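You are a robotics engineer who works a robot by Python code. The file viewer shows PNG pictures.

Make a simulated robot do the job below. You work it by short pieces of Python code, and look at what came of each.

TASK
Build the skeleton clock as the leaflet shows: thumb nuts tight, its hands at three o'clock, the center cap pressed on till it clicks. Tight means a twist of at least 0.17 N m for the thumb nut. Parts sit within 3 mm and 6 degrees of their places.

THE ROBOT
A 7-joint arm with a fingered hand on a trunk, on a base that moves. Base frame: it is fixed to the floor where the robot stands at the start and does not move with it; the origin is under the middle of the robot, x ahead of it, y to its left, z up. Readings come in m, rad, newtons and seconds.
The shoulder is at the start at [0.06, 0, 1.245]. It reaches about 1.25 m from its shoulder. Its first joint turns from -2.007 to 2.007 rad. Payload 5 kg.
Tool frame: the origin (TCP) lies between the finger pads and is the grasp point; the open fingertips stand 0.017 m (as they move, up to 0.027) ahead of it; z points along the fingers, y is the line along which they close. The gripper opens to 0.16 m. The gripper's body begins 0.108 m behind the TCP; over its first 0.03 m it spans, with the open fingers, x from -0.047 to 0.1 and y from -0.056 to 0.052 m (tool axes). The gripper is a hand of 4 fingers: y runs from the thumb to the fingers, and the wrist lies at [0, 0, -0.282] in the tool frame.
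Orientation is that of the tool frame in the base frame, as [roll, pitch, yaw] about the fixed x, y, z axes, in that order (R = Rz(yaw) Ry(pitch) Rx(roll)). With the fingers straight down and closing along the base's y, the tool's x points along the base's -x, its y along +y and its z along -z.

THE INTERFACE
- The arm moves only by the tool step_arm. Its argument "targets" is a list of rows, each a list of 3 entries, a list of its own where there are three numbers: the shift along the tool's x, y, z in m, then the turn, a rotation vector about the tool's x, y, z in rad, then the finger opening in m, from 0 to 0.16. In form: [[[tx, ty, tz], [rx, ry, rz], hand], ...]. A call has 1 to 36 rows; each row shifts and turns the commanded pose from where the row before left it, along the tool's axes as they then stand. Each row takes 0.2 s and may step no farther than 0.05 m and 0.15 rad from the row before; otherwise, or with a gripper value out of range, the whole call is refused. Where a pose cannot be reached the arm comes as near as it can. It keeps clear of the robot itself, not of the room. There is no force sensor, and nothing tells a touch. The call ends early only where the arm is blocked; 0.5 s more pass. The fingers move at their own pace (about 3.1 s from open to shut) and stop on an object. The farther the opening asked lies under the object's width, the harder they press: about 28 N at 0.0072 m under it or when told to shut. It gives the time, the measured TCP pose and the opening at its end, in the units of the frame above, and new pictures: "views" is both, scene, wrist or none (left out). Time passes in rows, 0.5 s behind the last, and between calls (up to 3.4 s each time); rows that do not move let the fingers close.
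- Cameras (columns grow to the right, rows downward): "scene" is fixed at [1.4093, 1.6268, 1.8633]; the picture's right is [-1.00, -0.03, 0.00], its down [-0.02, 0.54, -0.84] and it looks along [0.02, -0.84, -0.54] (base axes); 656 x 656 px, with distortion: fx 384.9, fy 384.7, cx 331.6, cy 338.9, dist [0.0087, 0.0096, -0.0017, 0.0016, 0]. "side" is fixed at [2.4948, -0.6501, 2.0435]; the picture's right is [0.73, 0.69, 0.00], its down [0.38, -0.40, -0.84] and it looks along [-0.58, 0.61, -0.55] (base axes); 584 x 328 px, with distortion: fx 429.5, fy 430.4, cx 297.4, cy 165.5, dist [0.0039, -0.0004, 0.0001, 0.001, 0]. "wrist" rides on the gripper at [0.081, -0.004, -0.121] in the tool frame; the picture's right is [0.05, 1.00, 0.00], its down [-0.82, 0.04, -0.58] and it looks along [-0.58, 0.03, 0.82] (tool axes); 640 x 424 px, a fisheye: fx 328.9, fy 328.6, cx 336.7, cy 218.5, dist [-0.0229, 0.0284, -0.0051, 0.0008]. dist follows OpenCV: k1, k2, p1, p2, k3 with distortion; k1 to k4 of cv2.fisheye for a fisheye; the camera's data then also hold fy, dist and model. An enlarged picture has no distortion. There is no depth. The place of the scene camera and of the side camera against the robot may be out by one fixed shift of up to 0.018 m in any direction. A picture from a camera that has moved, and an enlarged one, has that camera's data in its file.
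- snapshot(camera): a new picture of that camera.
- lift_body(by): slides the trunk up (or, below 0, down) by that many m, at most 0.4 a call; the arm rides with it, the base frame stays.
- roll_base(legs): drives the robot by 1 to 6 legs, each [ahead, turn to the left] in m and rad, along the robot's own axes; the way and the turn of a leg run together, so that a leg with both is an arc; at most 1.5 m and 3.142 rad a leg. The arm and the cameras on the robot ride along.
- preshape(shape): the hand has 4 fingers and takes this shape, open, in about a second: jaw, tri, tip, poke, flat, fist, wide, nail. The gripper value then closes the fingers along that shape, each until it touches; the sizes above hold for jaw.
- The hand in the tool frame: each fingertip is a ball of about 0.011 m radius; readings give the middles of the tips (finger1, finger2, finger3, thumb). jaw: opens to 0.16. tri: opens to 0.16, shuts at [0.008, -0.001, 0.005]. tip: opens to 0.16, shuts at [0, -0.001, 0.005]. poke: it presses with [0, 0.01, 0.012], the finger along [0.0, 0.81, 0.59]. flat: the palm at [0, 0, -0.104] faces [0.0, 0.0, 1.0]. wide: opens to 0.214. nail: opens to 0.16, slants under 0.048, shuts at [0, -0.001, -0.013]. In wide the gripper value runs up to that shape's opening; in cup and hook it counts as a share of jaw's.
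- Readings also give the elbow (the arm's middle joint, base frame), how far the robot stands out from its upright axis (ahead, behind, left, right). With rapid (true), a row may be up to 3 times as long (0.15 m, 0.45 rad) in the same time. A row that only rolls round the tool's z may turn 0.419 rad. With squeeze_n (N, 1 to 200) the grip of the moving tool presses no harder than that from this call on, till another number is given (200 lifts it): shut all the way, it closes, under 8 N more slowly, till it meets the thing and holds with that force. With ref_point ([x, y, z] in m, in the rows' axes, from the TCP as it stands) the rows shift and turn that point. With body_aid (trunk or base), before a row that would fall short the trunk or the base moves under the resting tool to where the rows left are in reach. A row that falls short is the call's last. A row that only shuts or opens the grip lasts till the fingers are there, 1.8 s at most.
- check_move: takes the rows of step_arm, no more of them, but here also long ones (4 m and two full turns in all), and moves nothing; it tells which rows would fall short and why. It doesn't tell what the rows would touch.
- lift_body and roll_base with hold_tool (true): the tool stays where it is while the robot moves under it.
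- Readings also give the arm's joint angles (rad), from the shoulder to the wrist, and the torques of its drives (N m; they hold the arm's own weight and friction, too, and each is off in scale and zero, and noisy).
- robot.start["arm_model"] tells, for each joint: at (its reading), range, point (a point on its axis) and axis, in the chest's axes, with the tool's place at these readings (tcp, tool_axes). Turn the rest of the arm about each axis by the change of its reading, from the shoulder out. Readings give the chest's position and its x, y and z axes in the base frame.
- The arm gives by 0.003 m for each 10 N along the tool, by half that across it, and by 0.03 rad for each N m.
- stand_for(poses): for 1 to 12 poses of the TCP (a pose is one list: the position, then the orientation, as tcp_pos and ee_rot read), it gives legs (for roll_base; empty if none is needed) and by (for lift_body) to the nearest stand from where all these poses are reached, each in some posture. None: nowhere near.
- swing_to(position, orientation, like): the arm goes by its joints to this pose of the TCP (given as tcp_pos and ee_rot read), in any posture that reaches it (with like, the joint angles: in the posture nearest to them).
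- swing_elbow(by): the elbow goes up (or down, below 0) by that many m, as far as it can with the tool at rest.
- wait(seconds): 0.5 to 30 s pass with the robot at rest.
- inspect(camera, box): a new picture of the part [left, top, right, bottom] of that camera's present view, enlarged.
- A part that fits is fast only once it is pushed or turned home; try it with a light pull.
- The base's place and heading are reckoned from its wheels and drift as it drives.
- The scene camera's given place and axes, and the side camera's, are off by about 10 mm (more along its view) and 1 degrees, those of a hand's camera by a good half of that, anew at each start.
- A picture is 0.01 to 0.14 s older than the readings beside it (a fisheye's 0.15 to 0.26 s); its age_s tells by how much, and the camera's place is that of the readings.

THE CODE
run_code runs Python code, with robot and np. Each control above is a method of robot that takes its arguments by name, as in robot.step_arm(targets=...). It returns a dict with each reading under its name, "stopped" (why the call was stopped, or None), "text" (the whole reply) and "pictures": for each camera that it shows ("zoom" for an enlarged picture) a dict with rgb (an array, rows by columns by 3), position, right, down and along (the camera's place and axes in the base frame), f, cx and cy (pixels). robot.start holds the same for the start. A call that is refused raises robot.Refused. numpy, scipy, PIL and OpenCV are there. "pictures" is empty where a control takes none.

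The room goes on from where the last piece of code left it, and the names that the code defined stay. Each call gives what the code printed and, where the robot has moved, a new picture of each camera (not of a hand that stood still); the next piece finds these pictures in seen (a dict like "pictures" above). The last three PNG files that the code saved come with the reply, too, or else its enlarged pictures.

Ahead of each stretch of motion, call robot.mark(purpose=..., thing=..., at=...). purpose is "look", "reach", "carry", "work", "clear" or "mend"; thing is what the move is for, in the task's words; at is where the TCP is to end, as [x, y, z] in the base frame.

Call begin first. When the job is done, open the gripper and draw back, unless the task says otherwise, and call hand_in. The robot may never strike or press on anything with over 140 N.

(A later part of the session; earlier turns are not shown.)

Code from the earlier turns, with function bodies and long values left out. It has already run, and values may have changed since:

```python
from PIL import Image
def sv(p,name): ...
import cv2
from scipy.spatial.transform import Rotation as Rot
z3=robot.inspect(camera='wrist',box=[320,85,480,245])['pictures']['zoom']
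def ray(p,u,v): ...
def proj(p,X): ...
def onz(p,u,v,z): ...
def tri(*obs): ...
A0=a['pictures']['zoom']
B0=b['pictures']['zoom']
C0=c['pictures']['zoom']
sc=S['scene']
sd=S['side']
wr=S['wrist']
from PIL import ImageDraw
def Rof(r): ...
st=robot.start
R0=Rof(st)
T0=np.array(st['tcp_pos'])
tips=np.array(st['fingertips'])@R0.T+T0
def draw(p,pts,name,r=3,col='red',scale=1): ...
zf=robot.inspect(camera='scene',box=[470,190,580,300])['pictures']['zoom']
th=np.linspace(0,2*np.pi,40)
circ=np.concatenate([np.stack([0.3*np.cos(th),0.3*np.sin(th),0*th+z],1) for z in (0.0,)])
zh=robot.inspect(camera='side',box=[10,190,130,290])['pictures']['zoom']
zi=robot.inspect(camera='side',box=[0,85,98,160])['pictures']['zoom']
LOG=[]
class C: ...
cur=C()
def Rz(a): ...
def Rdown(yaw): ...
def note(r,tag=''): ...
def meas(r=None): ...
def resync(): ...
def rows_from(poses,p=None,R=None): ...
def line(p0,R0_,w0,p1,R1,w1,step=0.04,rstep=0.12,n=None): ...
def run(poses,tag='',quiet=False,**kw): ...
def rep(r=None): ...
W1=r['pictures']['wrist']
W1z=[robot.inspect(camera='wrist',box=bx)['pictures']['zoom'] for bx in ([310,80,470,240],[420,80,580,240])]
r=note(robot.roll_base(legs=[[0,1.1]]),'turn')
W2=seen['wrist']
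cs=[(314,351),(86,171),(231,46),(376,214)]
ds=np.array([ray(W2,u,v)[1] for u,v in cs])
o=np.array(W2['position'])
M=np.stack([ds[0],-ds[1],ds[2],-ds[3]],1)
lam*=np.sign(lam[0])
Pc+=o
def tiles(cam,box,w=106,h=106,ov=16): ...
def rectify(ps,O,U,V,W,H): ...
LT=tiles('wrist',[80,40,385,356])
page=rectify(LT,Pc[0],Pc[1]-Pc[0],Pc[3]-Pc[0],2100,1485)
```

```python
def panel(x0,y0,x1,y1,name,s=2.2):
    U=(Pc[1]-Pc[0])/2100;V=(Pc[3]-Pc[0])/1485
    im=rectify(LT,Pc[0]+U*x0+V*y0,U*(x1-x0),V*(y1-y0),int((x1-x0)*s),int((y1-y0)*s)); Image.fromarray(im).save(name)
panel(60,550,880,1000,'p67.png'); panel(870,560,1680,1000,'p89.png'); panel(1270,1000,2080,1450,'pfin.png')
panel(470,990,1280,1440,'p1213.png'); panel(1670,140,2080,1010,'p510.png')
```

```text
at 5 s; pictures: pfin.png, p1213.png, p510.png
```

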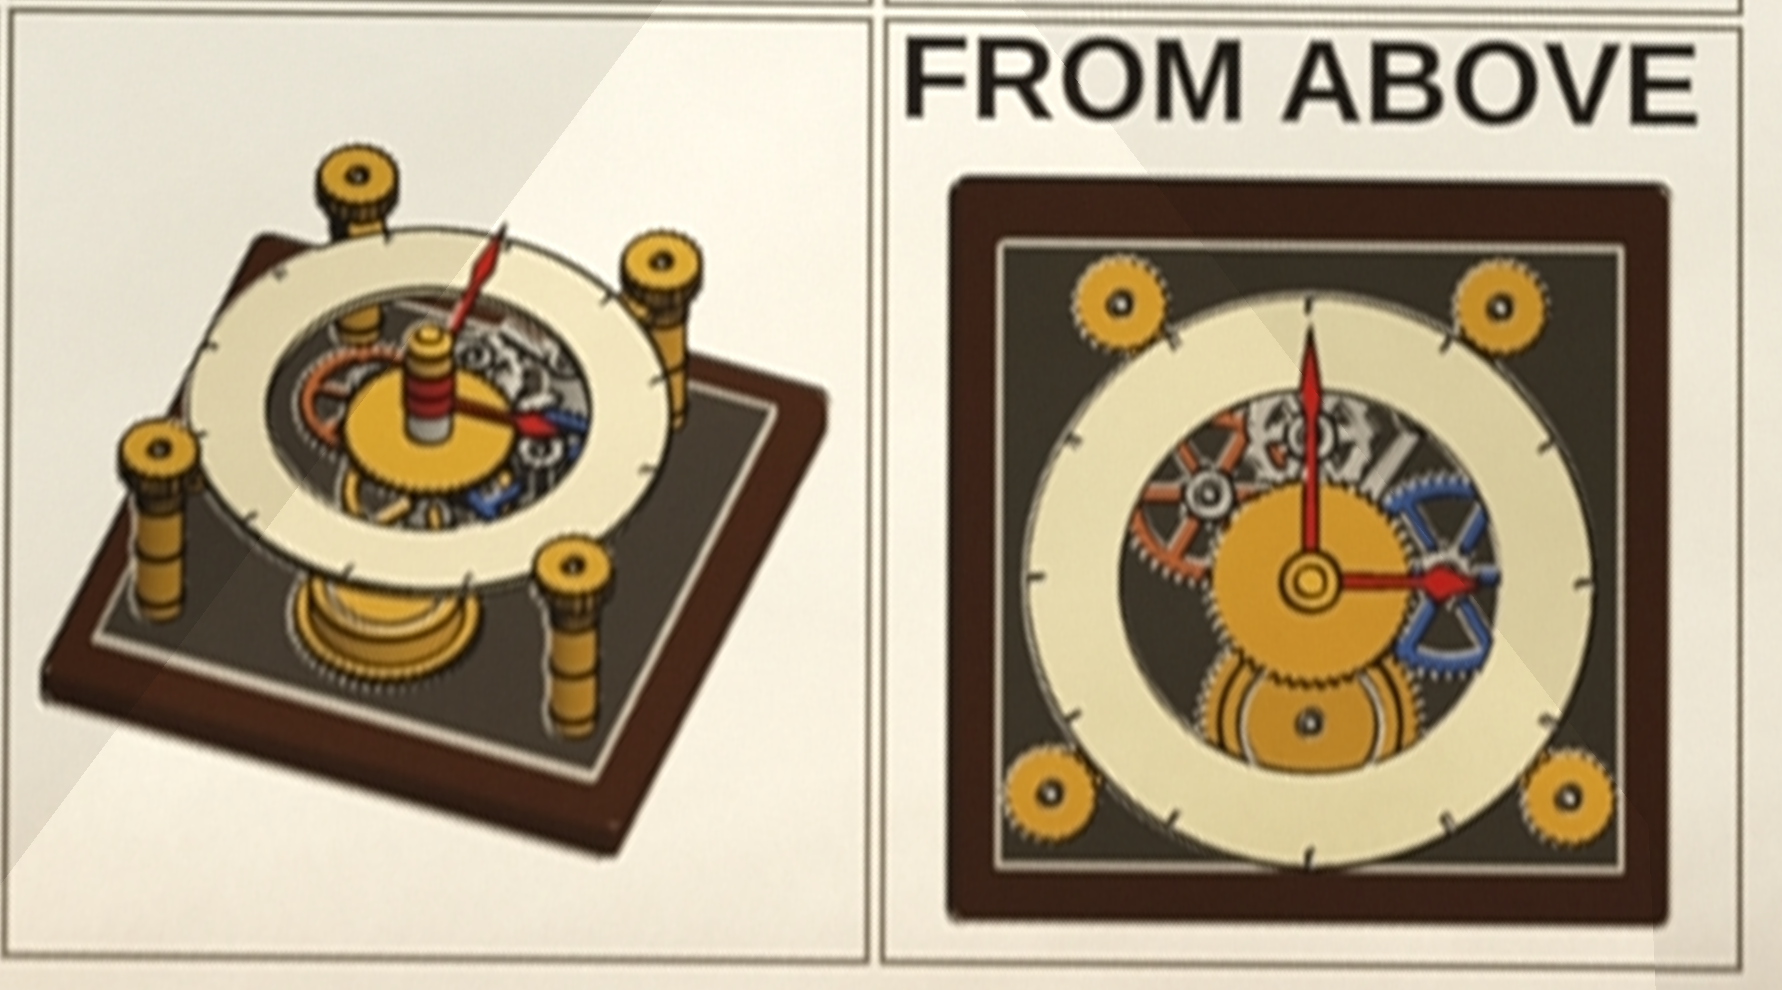

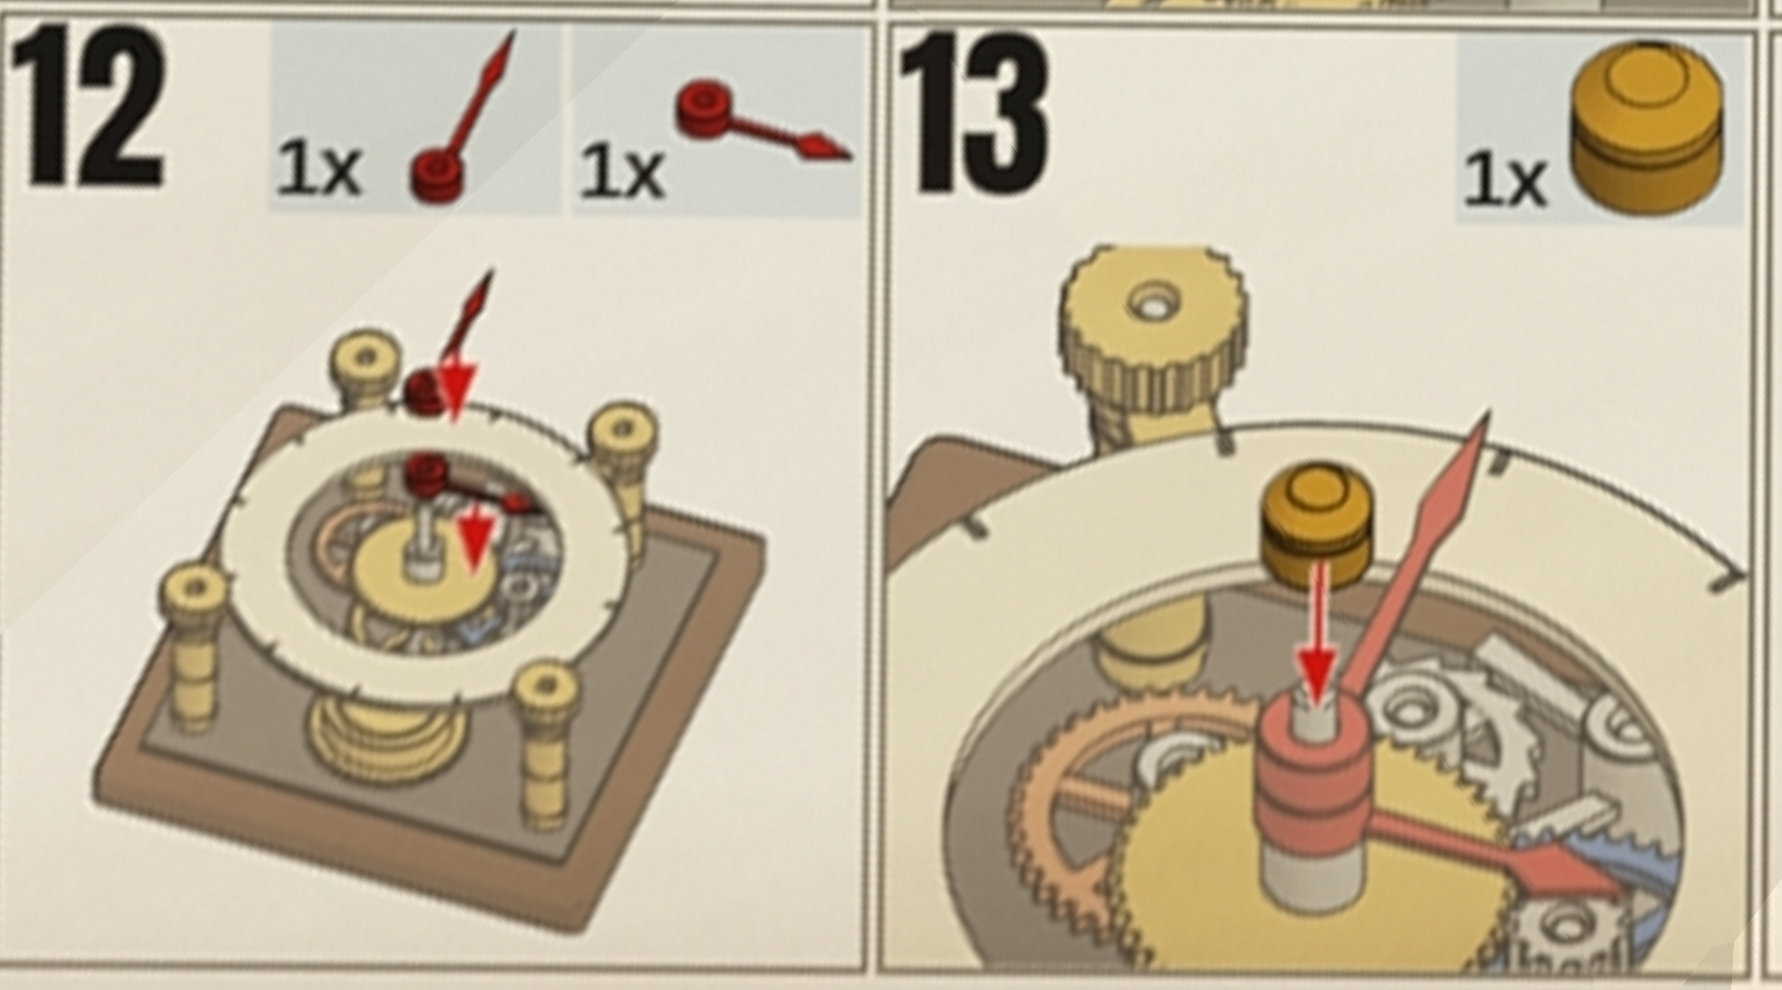

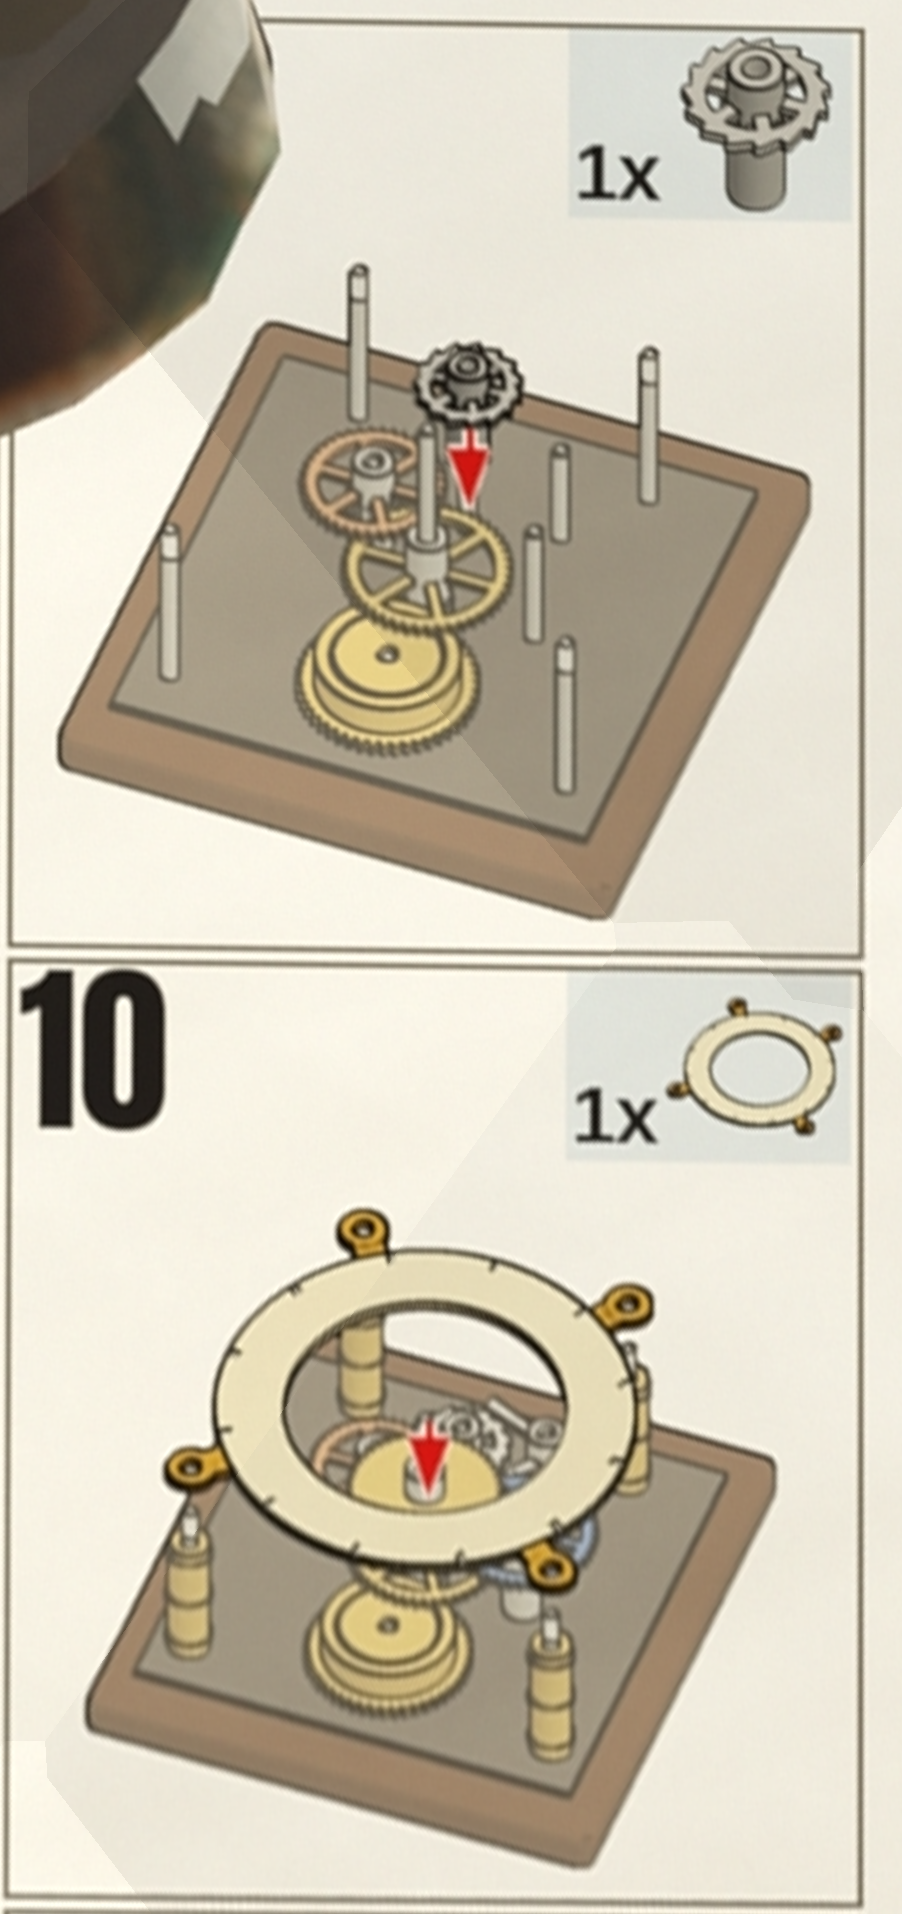

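View /workdir/runs/start0/p67.png

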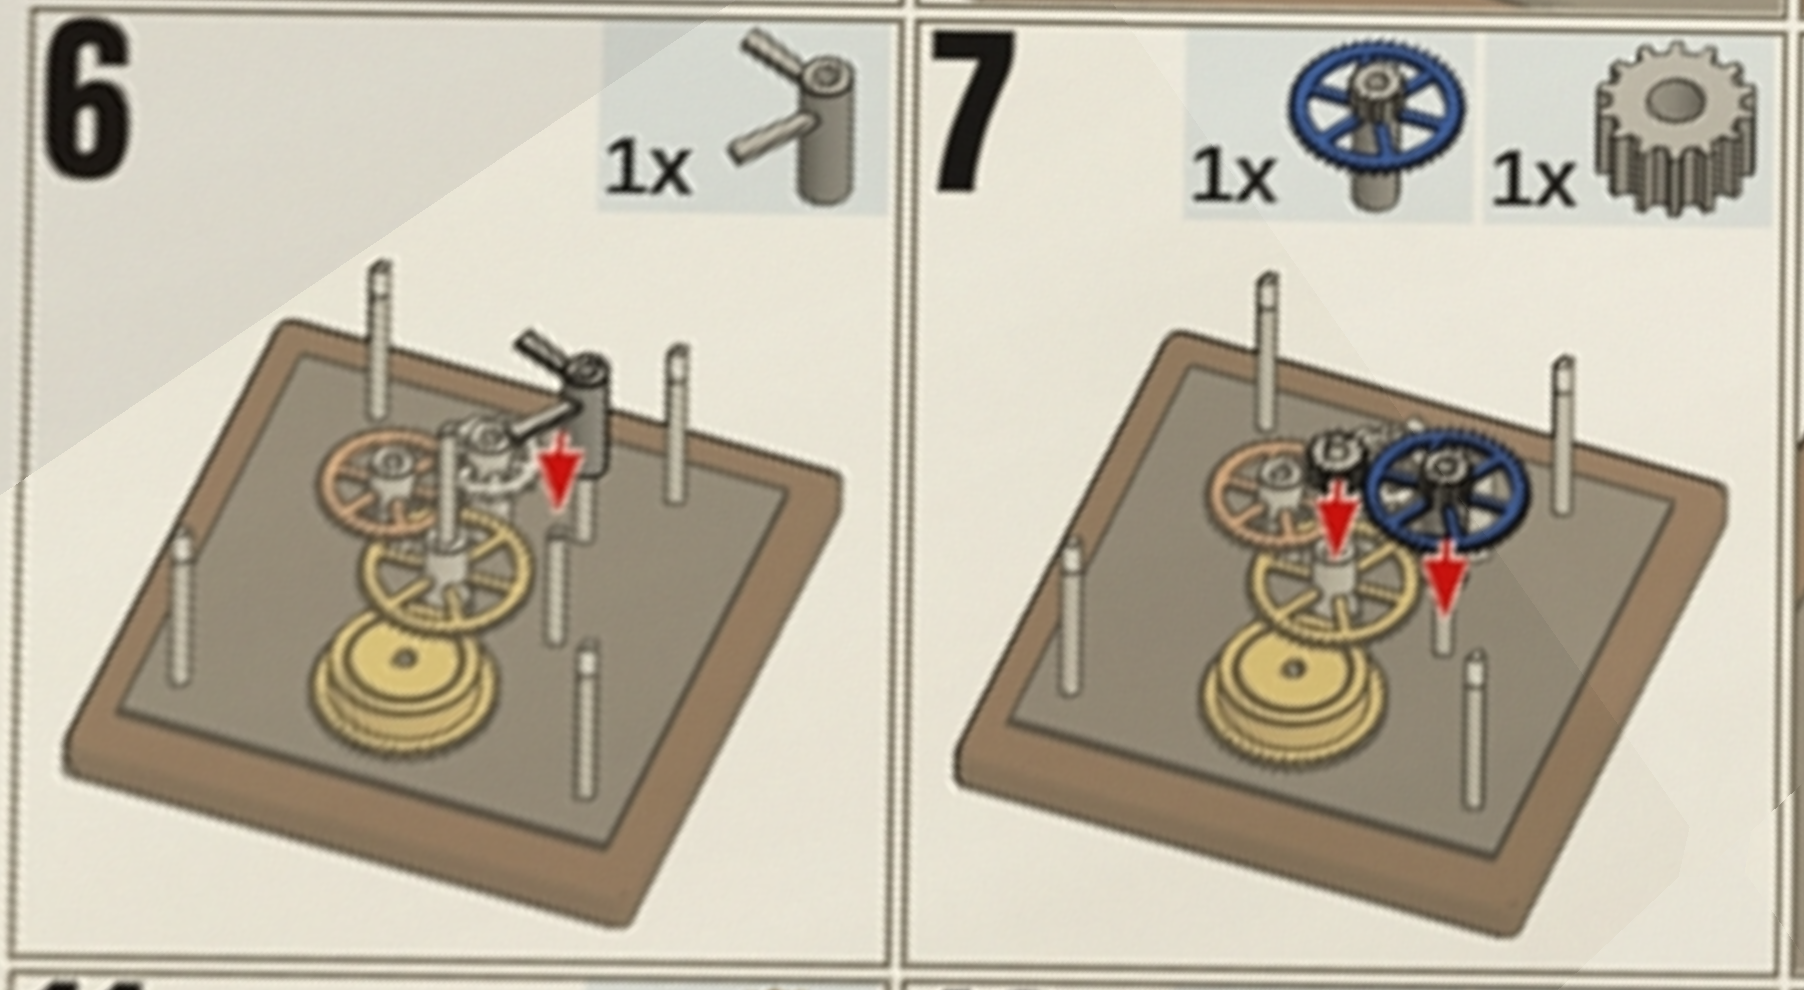

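```python
for z in (0.835,0.845,0.855):
    e1=onz(W2,256,3,z);e2=onz(W2,414,232,z);e3=onz(W1,*(np.array([283,52])),z)
    d=(e2-e1)/np.linalg.norm(e2-e1);n=np.array([d[1],-d[0],0]);print(z,e1,e2,np.arctan2(n[1],n[0]),n@e1)
print(tri((W1z[0],123,64),(z3,92,133)),tri((W1z[0],508,283),(z3,555,387)),tri((W1z[0],133,435),(z3,101,556)))
Image.fromarray(W1['rgb']).save('w1.png')
```

```text
0.835 [0.4799 0.3414 0.835 ] [0.3865 0.8711 0.835 ] 0.17446721758441727 0.5318617591267376
0.845 [0.4779 0.3428 0.845 ] [0.3863 0.8627 0.845 ] 0.1744672175844173 0.5301947642767879
0.855 [0.476  0.3442 0.855 ] [0.3861 0.8544 0.855 ] 0.17446721758441722 0.5285277694268379
(array([ 0.6542, -0.1392,  0.8512]), [0.0002, 0.0002]) (array([0.7384, 0.0458, 0.8623]), [0.0003, 0.0003]) (array([ 0.8282, -0.1238,  0.862 ]), [0.0001, 0.0001])
at 5 s; pictures: w1.png
```

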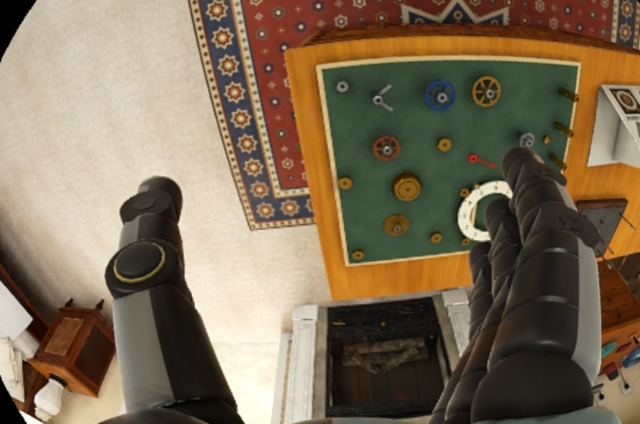

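```python
W2T=tiles('wrist',[0,0,200,150])
robot.mark(purpose='reach',thing='barrel (first part) and the clock base',at=[0.745,0.195,1.26])
r=note(robot.roll_base(legs=[[0.245,0],[0,-0.915]]),'drive'); print(r['text']); resync()
```

```text
time_s: 9.4
tcp_pos: [0.7461, 0.2008, 1.2597]
ee_rot: [3.141, 0.003, -2.938]
width: 0.16
shape: jaw
fingertips: [[0.0297, 0.09, 0.0063], [0.0002, 0.0892, 0.0066], [-0.0299, 0.0904, 0.0064], [0.0, -0.0916, 0.0036]]
joint angles: [0.642, 0.274, 0.459, 1.822, -0.136, 1.082, -1.703]
joint torques: [-0.57, -26.43, 0.12, -14.07, 0.02, 0.26, 0.13]
elbow: [0.3285, 0.1782, 1.7147]
trunk travel left (down, up): [-0.6, 0.39]
robot x, y, heading: [0.1086, 0.2212, 0.2]
stands out: [0.675, 0.312, 0.35, 0.35]
chest position: [0.0994, 0.222, 1.2454]
chest axes: [[0.9796, 0.2011, 0.0069], [-0.2011, 0.9796, -0.0001], [-0.0068, -0.0013, 1.0]]
at 9 s; pictures: scene, wrist, side, 040_zoom.png, 041_zoom.png, 042_zoom.png
```

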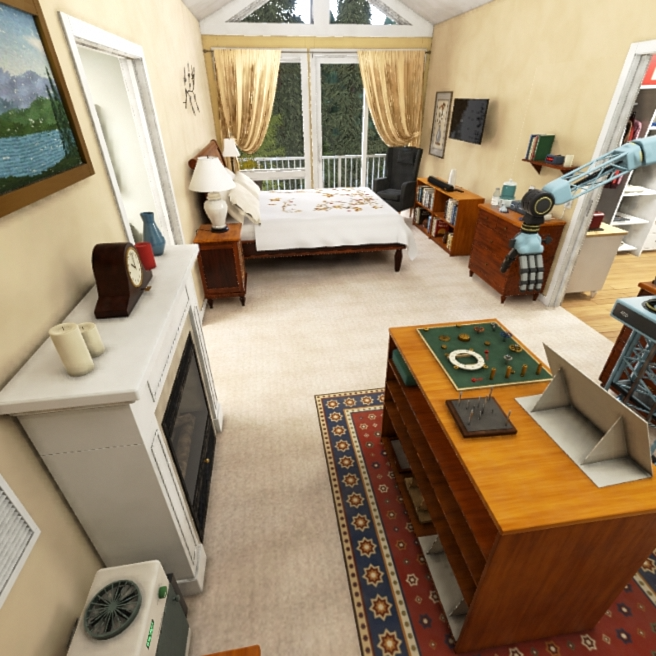

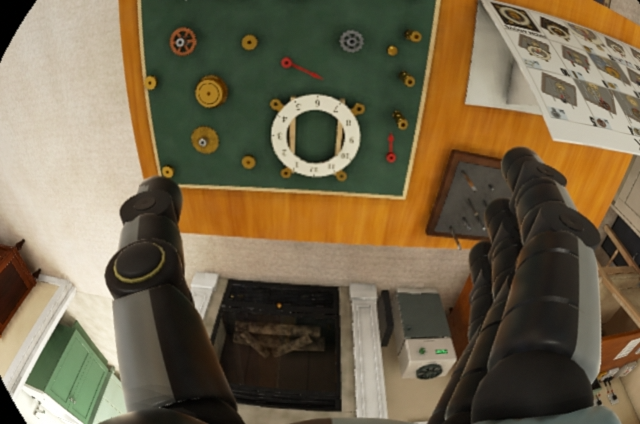

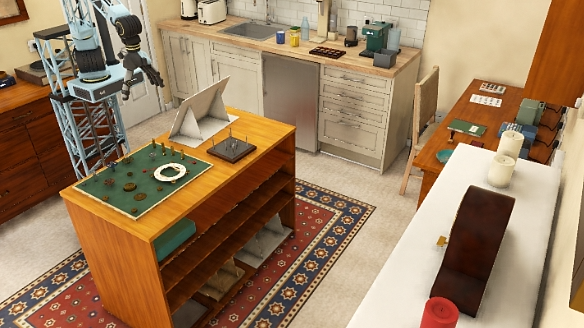

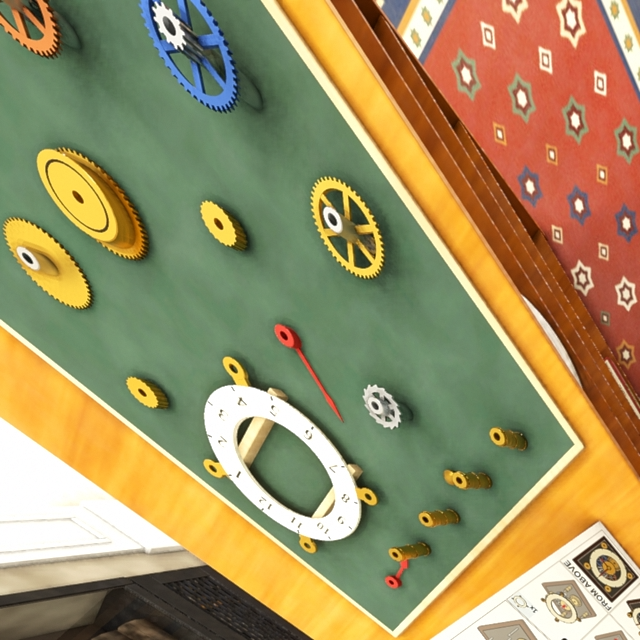

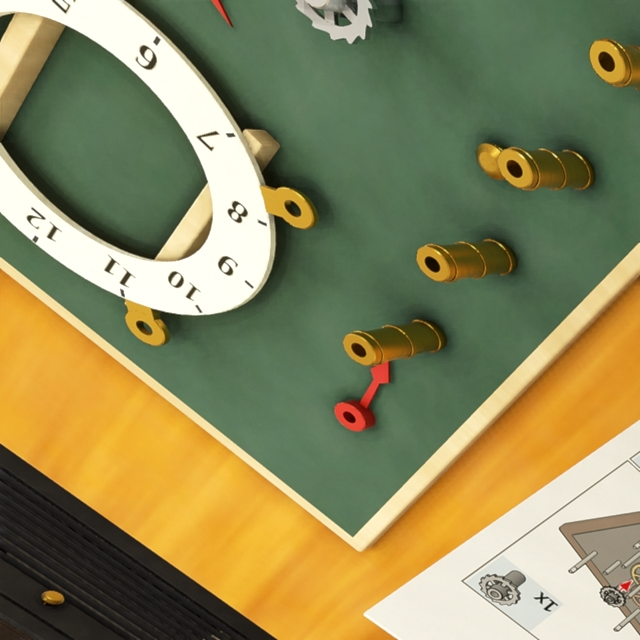

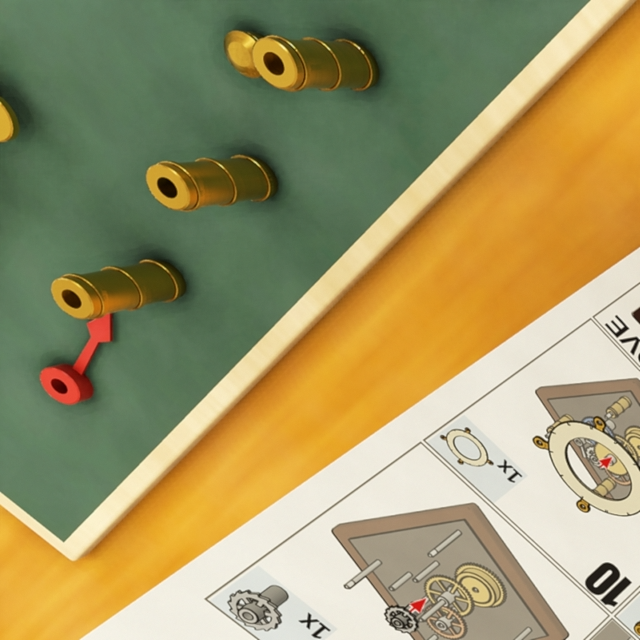

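```python
W3=seen['wrist']
def zoom(cam,u,v,w=106,h=None):
    h=h or w
    Wd,Hd={'wrist':(640,424),'scene':(656,656),'side':(584,328)}[cam]
    l=int(np.clip(round(u-w/2),0,Wd-w));t=int(np.clip(round(v-h/2),0,Hd-h))
    return robot.inspect(camera=cam,box=[l,t,l+w,t+h])['pictures']['zoom']
W3T=tiles('wrist',[110,0,530,270])
print(len(W3T),{k:v for k,v in W3T[0].items() if k!='rgb'},{k:v for k,v in W3.items() if k!='rgb'})
sa=zoom('scene',470,350,109); sb=zoom('scene',505,352,100); sbase=zoom('scene',482,410,100)
def up(p,name,s=2,box=None):
    im=Image.fromarray(p['rgb'] if isinstance(p,dict) else p)
    if box: im=im.crop(box)
    im.resize((int(im.width*s),int(im.height*s)),Image.LANCZOS).save(name)
up(sa,'a.png');up(sb,'b.png');up(sbase,'c.png')
```

```text
15 {'position': array([0.6674, 0.1804, 1.3802]), 'right': array([-0.2509,  0.968 ,  0.001 ]), 'down': array([0.789 , 0.204 , 0.5795]), 'along': array([ 0.5608,  0.1462, -0.8149]), 'f': 1030.6, 'cx': 1055.2, 'cy': 1022.7, 'age_s': 0.236} {'position': array([0.6674, 0.1804, 1.3802]), 'right': array([-0.2509,  0.968 ,  0.001 ]), 'down': array([0.789 , 0.204 , 0.5795]), 'along': array([ 0.5608,  0.1462, -0.8149]), 'f': 328.9, 'cx': 336.7, 'cy': 218.5, 'fy': 328.6, 'dist': array([-0.0229,  0.0284, -0.0051,  0.0008]), 'model': 'fisheye', 'age_s': 0.236}
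at 9 s; pictures: a.png, b.png, c.png
```

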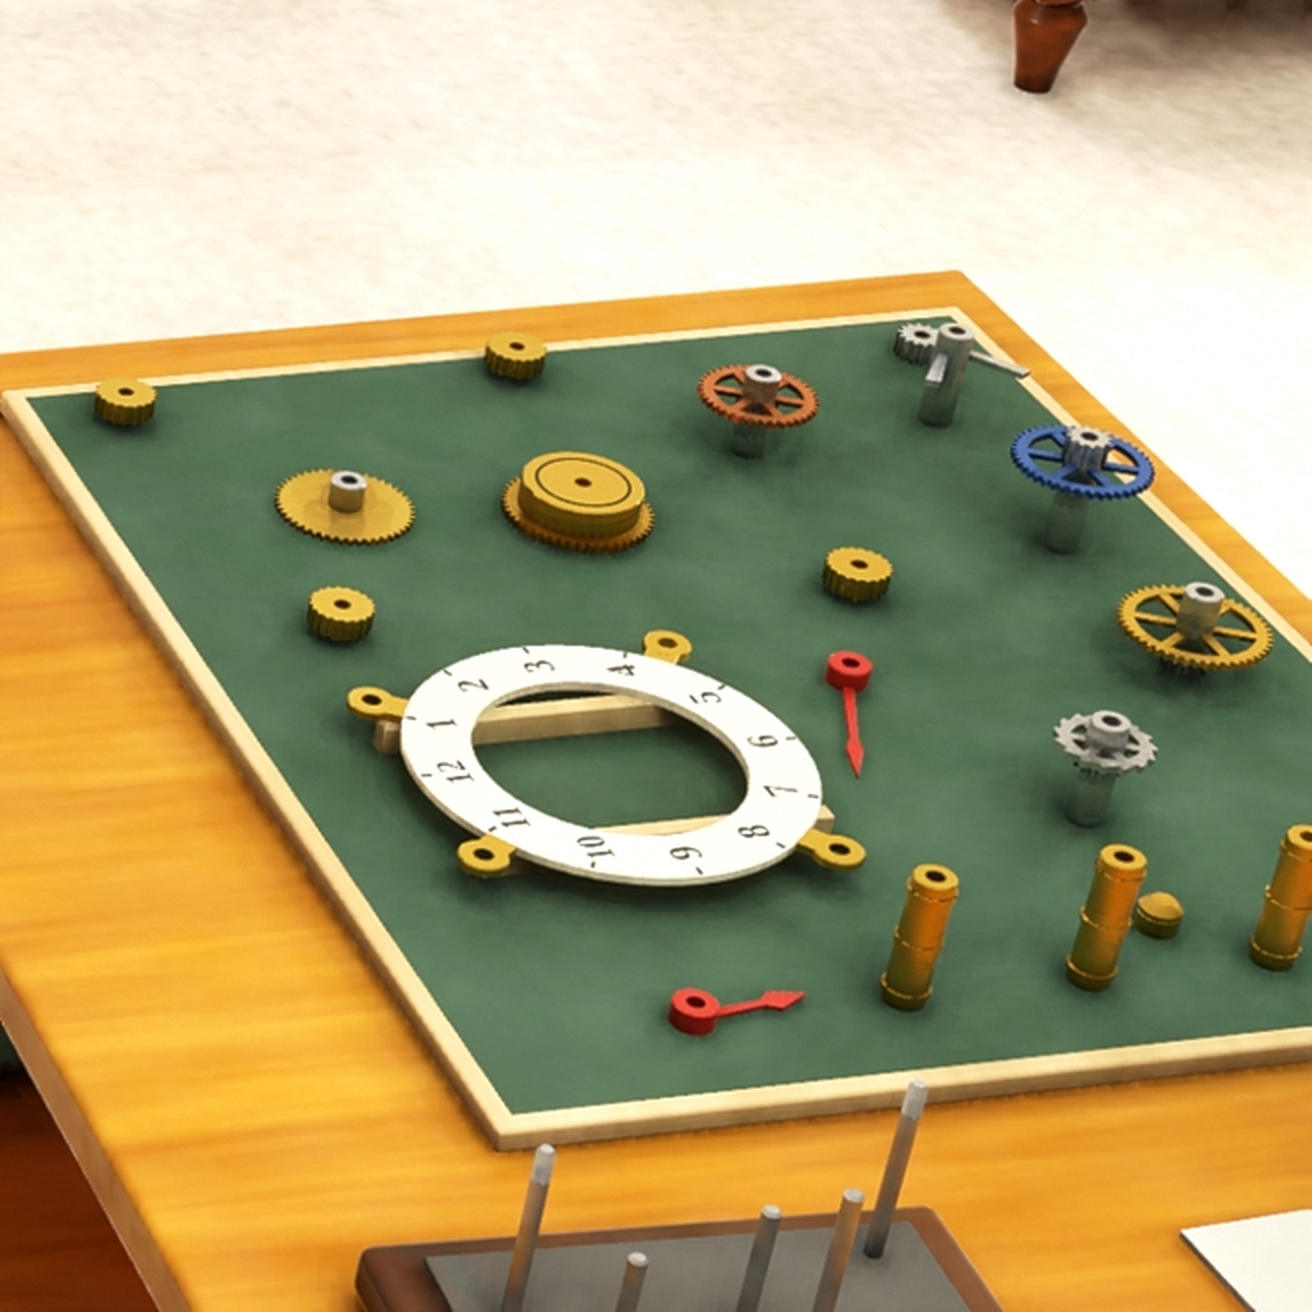

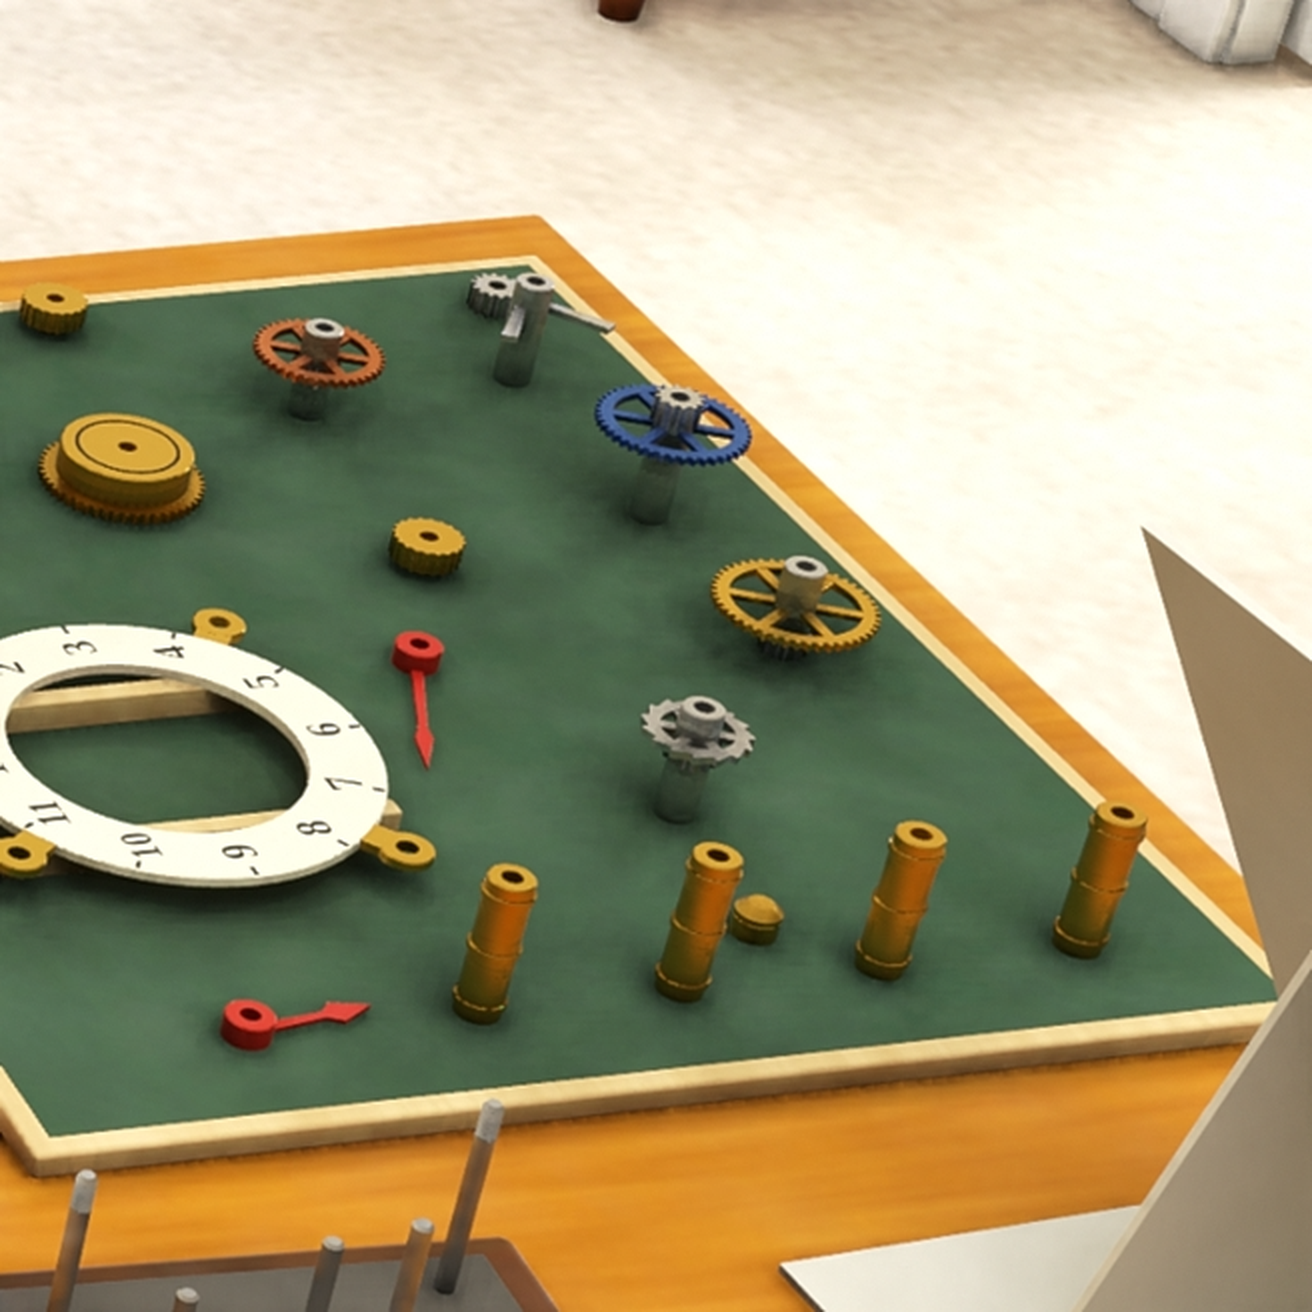

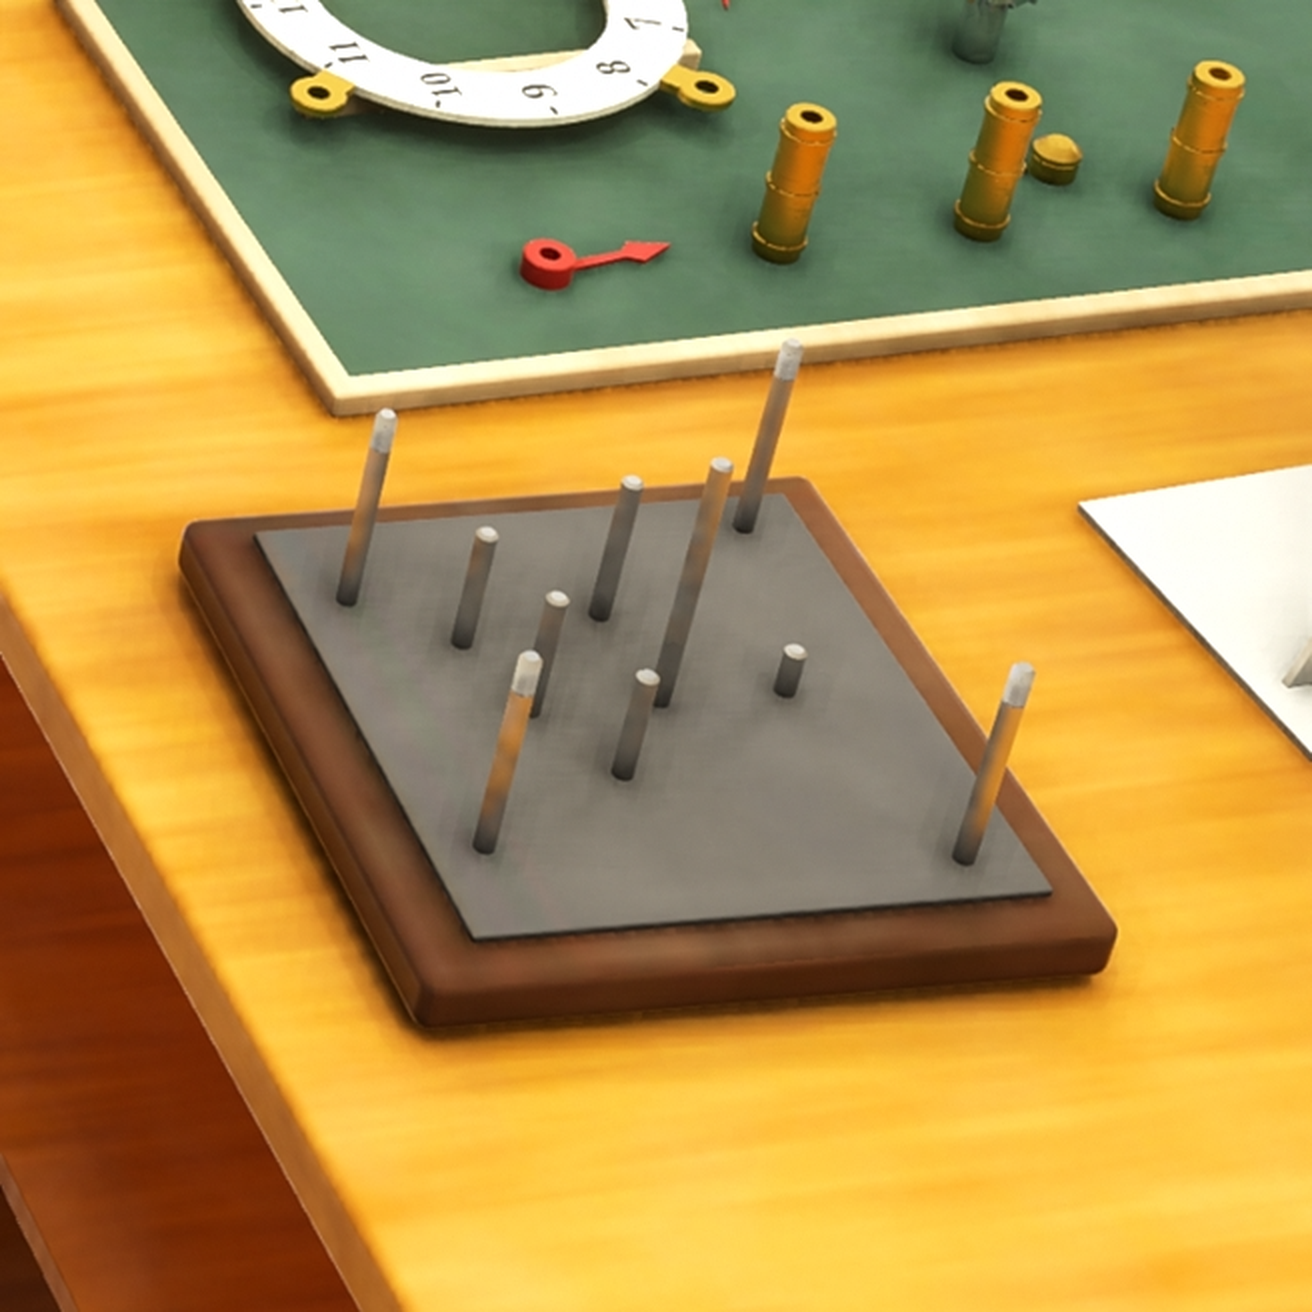

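```python
from scipy.optimize import least_squares
from scipy import ndimage as ndi
def camR(p):
    R=np.stack([p['right'],p['down'],p['along']],1); U,_,Vt=np.linalg.svd(R); return U@Vt
class View:
    def __init__(s,name,cam,base,pics=(),read=None,cmd=None):
        s.name=name;s.cam=cam;s.base=base;s.pics=[base]+list(pics);s.R0=camR(base);s.p0=np.array(base['position'],float);s.R=s.R0.copy();s.p=s.p0.copy();s.read=read;s.cmd=cmd;s.obs={}
    def norm(s,X):
        c=(np.atleast_2d(X)-s.p)@s.R; return c[:,:2]/c[:,2:]
    def pix(s,pic,X):
        q=dict(pic);q['position']=s.p;q['right'],q['down'],q['along']=s.R.T; return proj(q,X)
    def ray(s,xy):
        d=s.R@np.array([xy[0],xy[1],1.]);return d/np.linalg.norm(d)
    def onz(s,xy,z):
        d=s.ray(xy);return s.p+d*(z-s.p[2])/d[2]
    def sample(s,X):
        sh=X.shape[:-1];X=X.reshape(-1,3);N=len(X);out=np.zeros((N,3),np.float32);best=np.full(N,-1e9)
        xy=s.norm(X)
        for p in s.pics:
            if 'dist' in p: uv=s.pix(p,X)
            else: uv=xy*p['f']+[p['cx'],p['cy']]
            h,w=p['rgb'].shape[:2]
            m=np.minimum(np.minimum(uv[:,0],w-1-uv[:,0]),np.minimum(uv[:,1],h-1-uv[:,1]))
            sc_=np.where(m>1,p['f']*(1+np.minimum(m,200)/2000.),-1e10);k=sc_>best
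            if k.any():
                out[k]=np.stack([ndi.map_coordinates(p['rgb'][...,c_],[uv[k,1],uv[k,0]],order=1,output=np.float32) for c_ in range(3)],1);best[k]=sc_[k]
        return out.reshape(sh+(3,))
    def shoot(s,X,w=None):
        uv=s.pix(s.base,X)[0]
        if w is None: w={'wrist':90,'scene':100,'side':96}[s.cam]
        z=zoom(s.cam,uv[0],uv[1],w,h=(w*9//16 if s.cam=='side' else w));s.pics.append(z);return z
    def top(s,c,half,res):
        n=int(round(2*half/res));g=(np.arange(n)-(n-1)/2)*res
        X=np.stack([c[0]+0*g[None,:]-g[:,None],c[1]-g[None,:]+0*g[:,None],np.full((n,n),c[2])],-1) # up = +x, left = +y
        return s.sample(X).clip(0,255).astype(np.uint8)
    def virt(s,c,half,n=600): # upright pinhole picture aimed at c; returns image and its camera
        c=np.array(c,float);a=c-s.p;D=np.linalg.norm(a);a/=D
        r=np.cross(a,[0,0,1.]);r=r/np.linalg.norm(r) if np.linalg.norm(r)>0.05 else -s.R[:,0]-a*(-s.R[:,0]@a);r/=np.linalg.norm(r);d=np.cross(a,r)
        g=(np.arange(n)-(n-1)/2)*2*half/n
        X=c+g[None,:,None]*r+g[:,None,None]*d
        return dict(rgb=s.sample(X).clip(0,255).astype(np.uint8),position=s.p.copy(),right=r,down=d,along=a,f=D*n/(2*half),cx=(n-1)/2,cy=(n-1)/2)
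def nrm(p,u,v):
    o,d=ray(p,u,v);c=np.linalg.solve(np.stack([p['right'],p['down'],p['along']],1),d);return c[:2]/c[2]
def mosaic(ims,name,cols=4,labels=None):
    ims=[i['rgb'] if isinstance(i,dict) else i for i in ims]
    h=max(i.shape[0] for i in ims);w=max(i.shape[1] for i in ims);cols=min(cols,len(ims));rows=-(-len(ims)//cols)
    M=Image.new('RGB',(cols*w,rows*h));d=ImageDraw.Draw(M)
    for k,i in enumerate(ims):
        M.paste(Image.fromarray(i),((k%cols)*w,(k//cols)*h))
        if labels: d.text(((k%cols)*w+3,(k//cols)*h+3),str(labels[k]),fill='cyan')
    M.save(name)
V={}
V['scene']=View('scene','scene',sc,[sa,sb,sbase,A0])
sidez=[zoom('side',u,v,96,54) for u,v in ((105,178),(130,195),(135,165),(170,178),(165,158),(232,147))]
V['side']=View('side','side',sd,sidez+[B0])
V['w0']=View('w0','wrist',wr,[z3,C0],st)
V['w1']=View('w1','wrist',W1,W1z,LOG[0][1])
V['w2']=View('w2','wrist',W2,W2T+LT,LOG[1][1])
V['w3']=View('w3','wrist',W3,W3T,LOG[2][1])
tz=[zoom('wrist',u,v,80) for u,v in ((158,205),(525,170),(505,215),(487,255))]
p3,R3=meas();tips=np.array(cur.last['fingertips'])@R3.T+p3
V['w3'].pics+=tz
ims=[]
for t_ in tips:
    q=V['w3'].virt(t_,0.025,400);im=q['rgb'].copy();cv2.circle(im,(200,200),int(0.011/0.025*200),(0,255,0),1);ims.append(im)
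mosaic(ims,'a.png',4)
mosaic(sidez,'b.png',3)
```

```text
at 9 s; pictures: a.png, b.png
```

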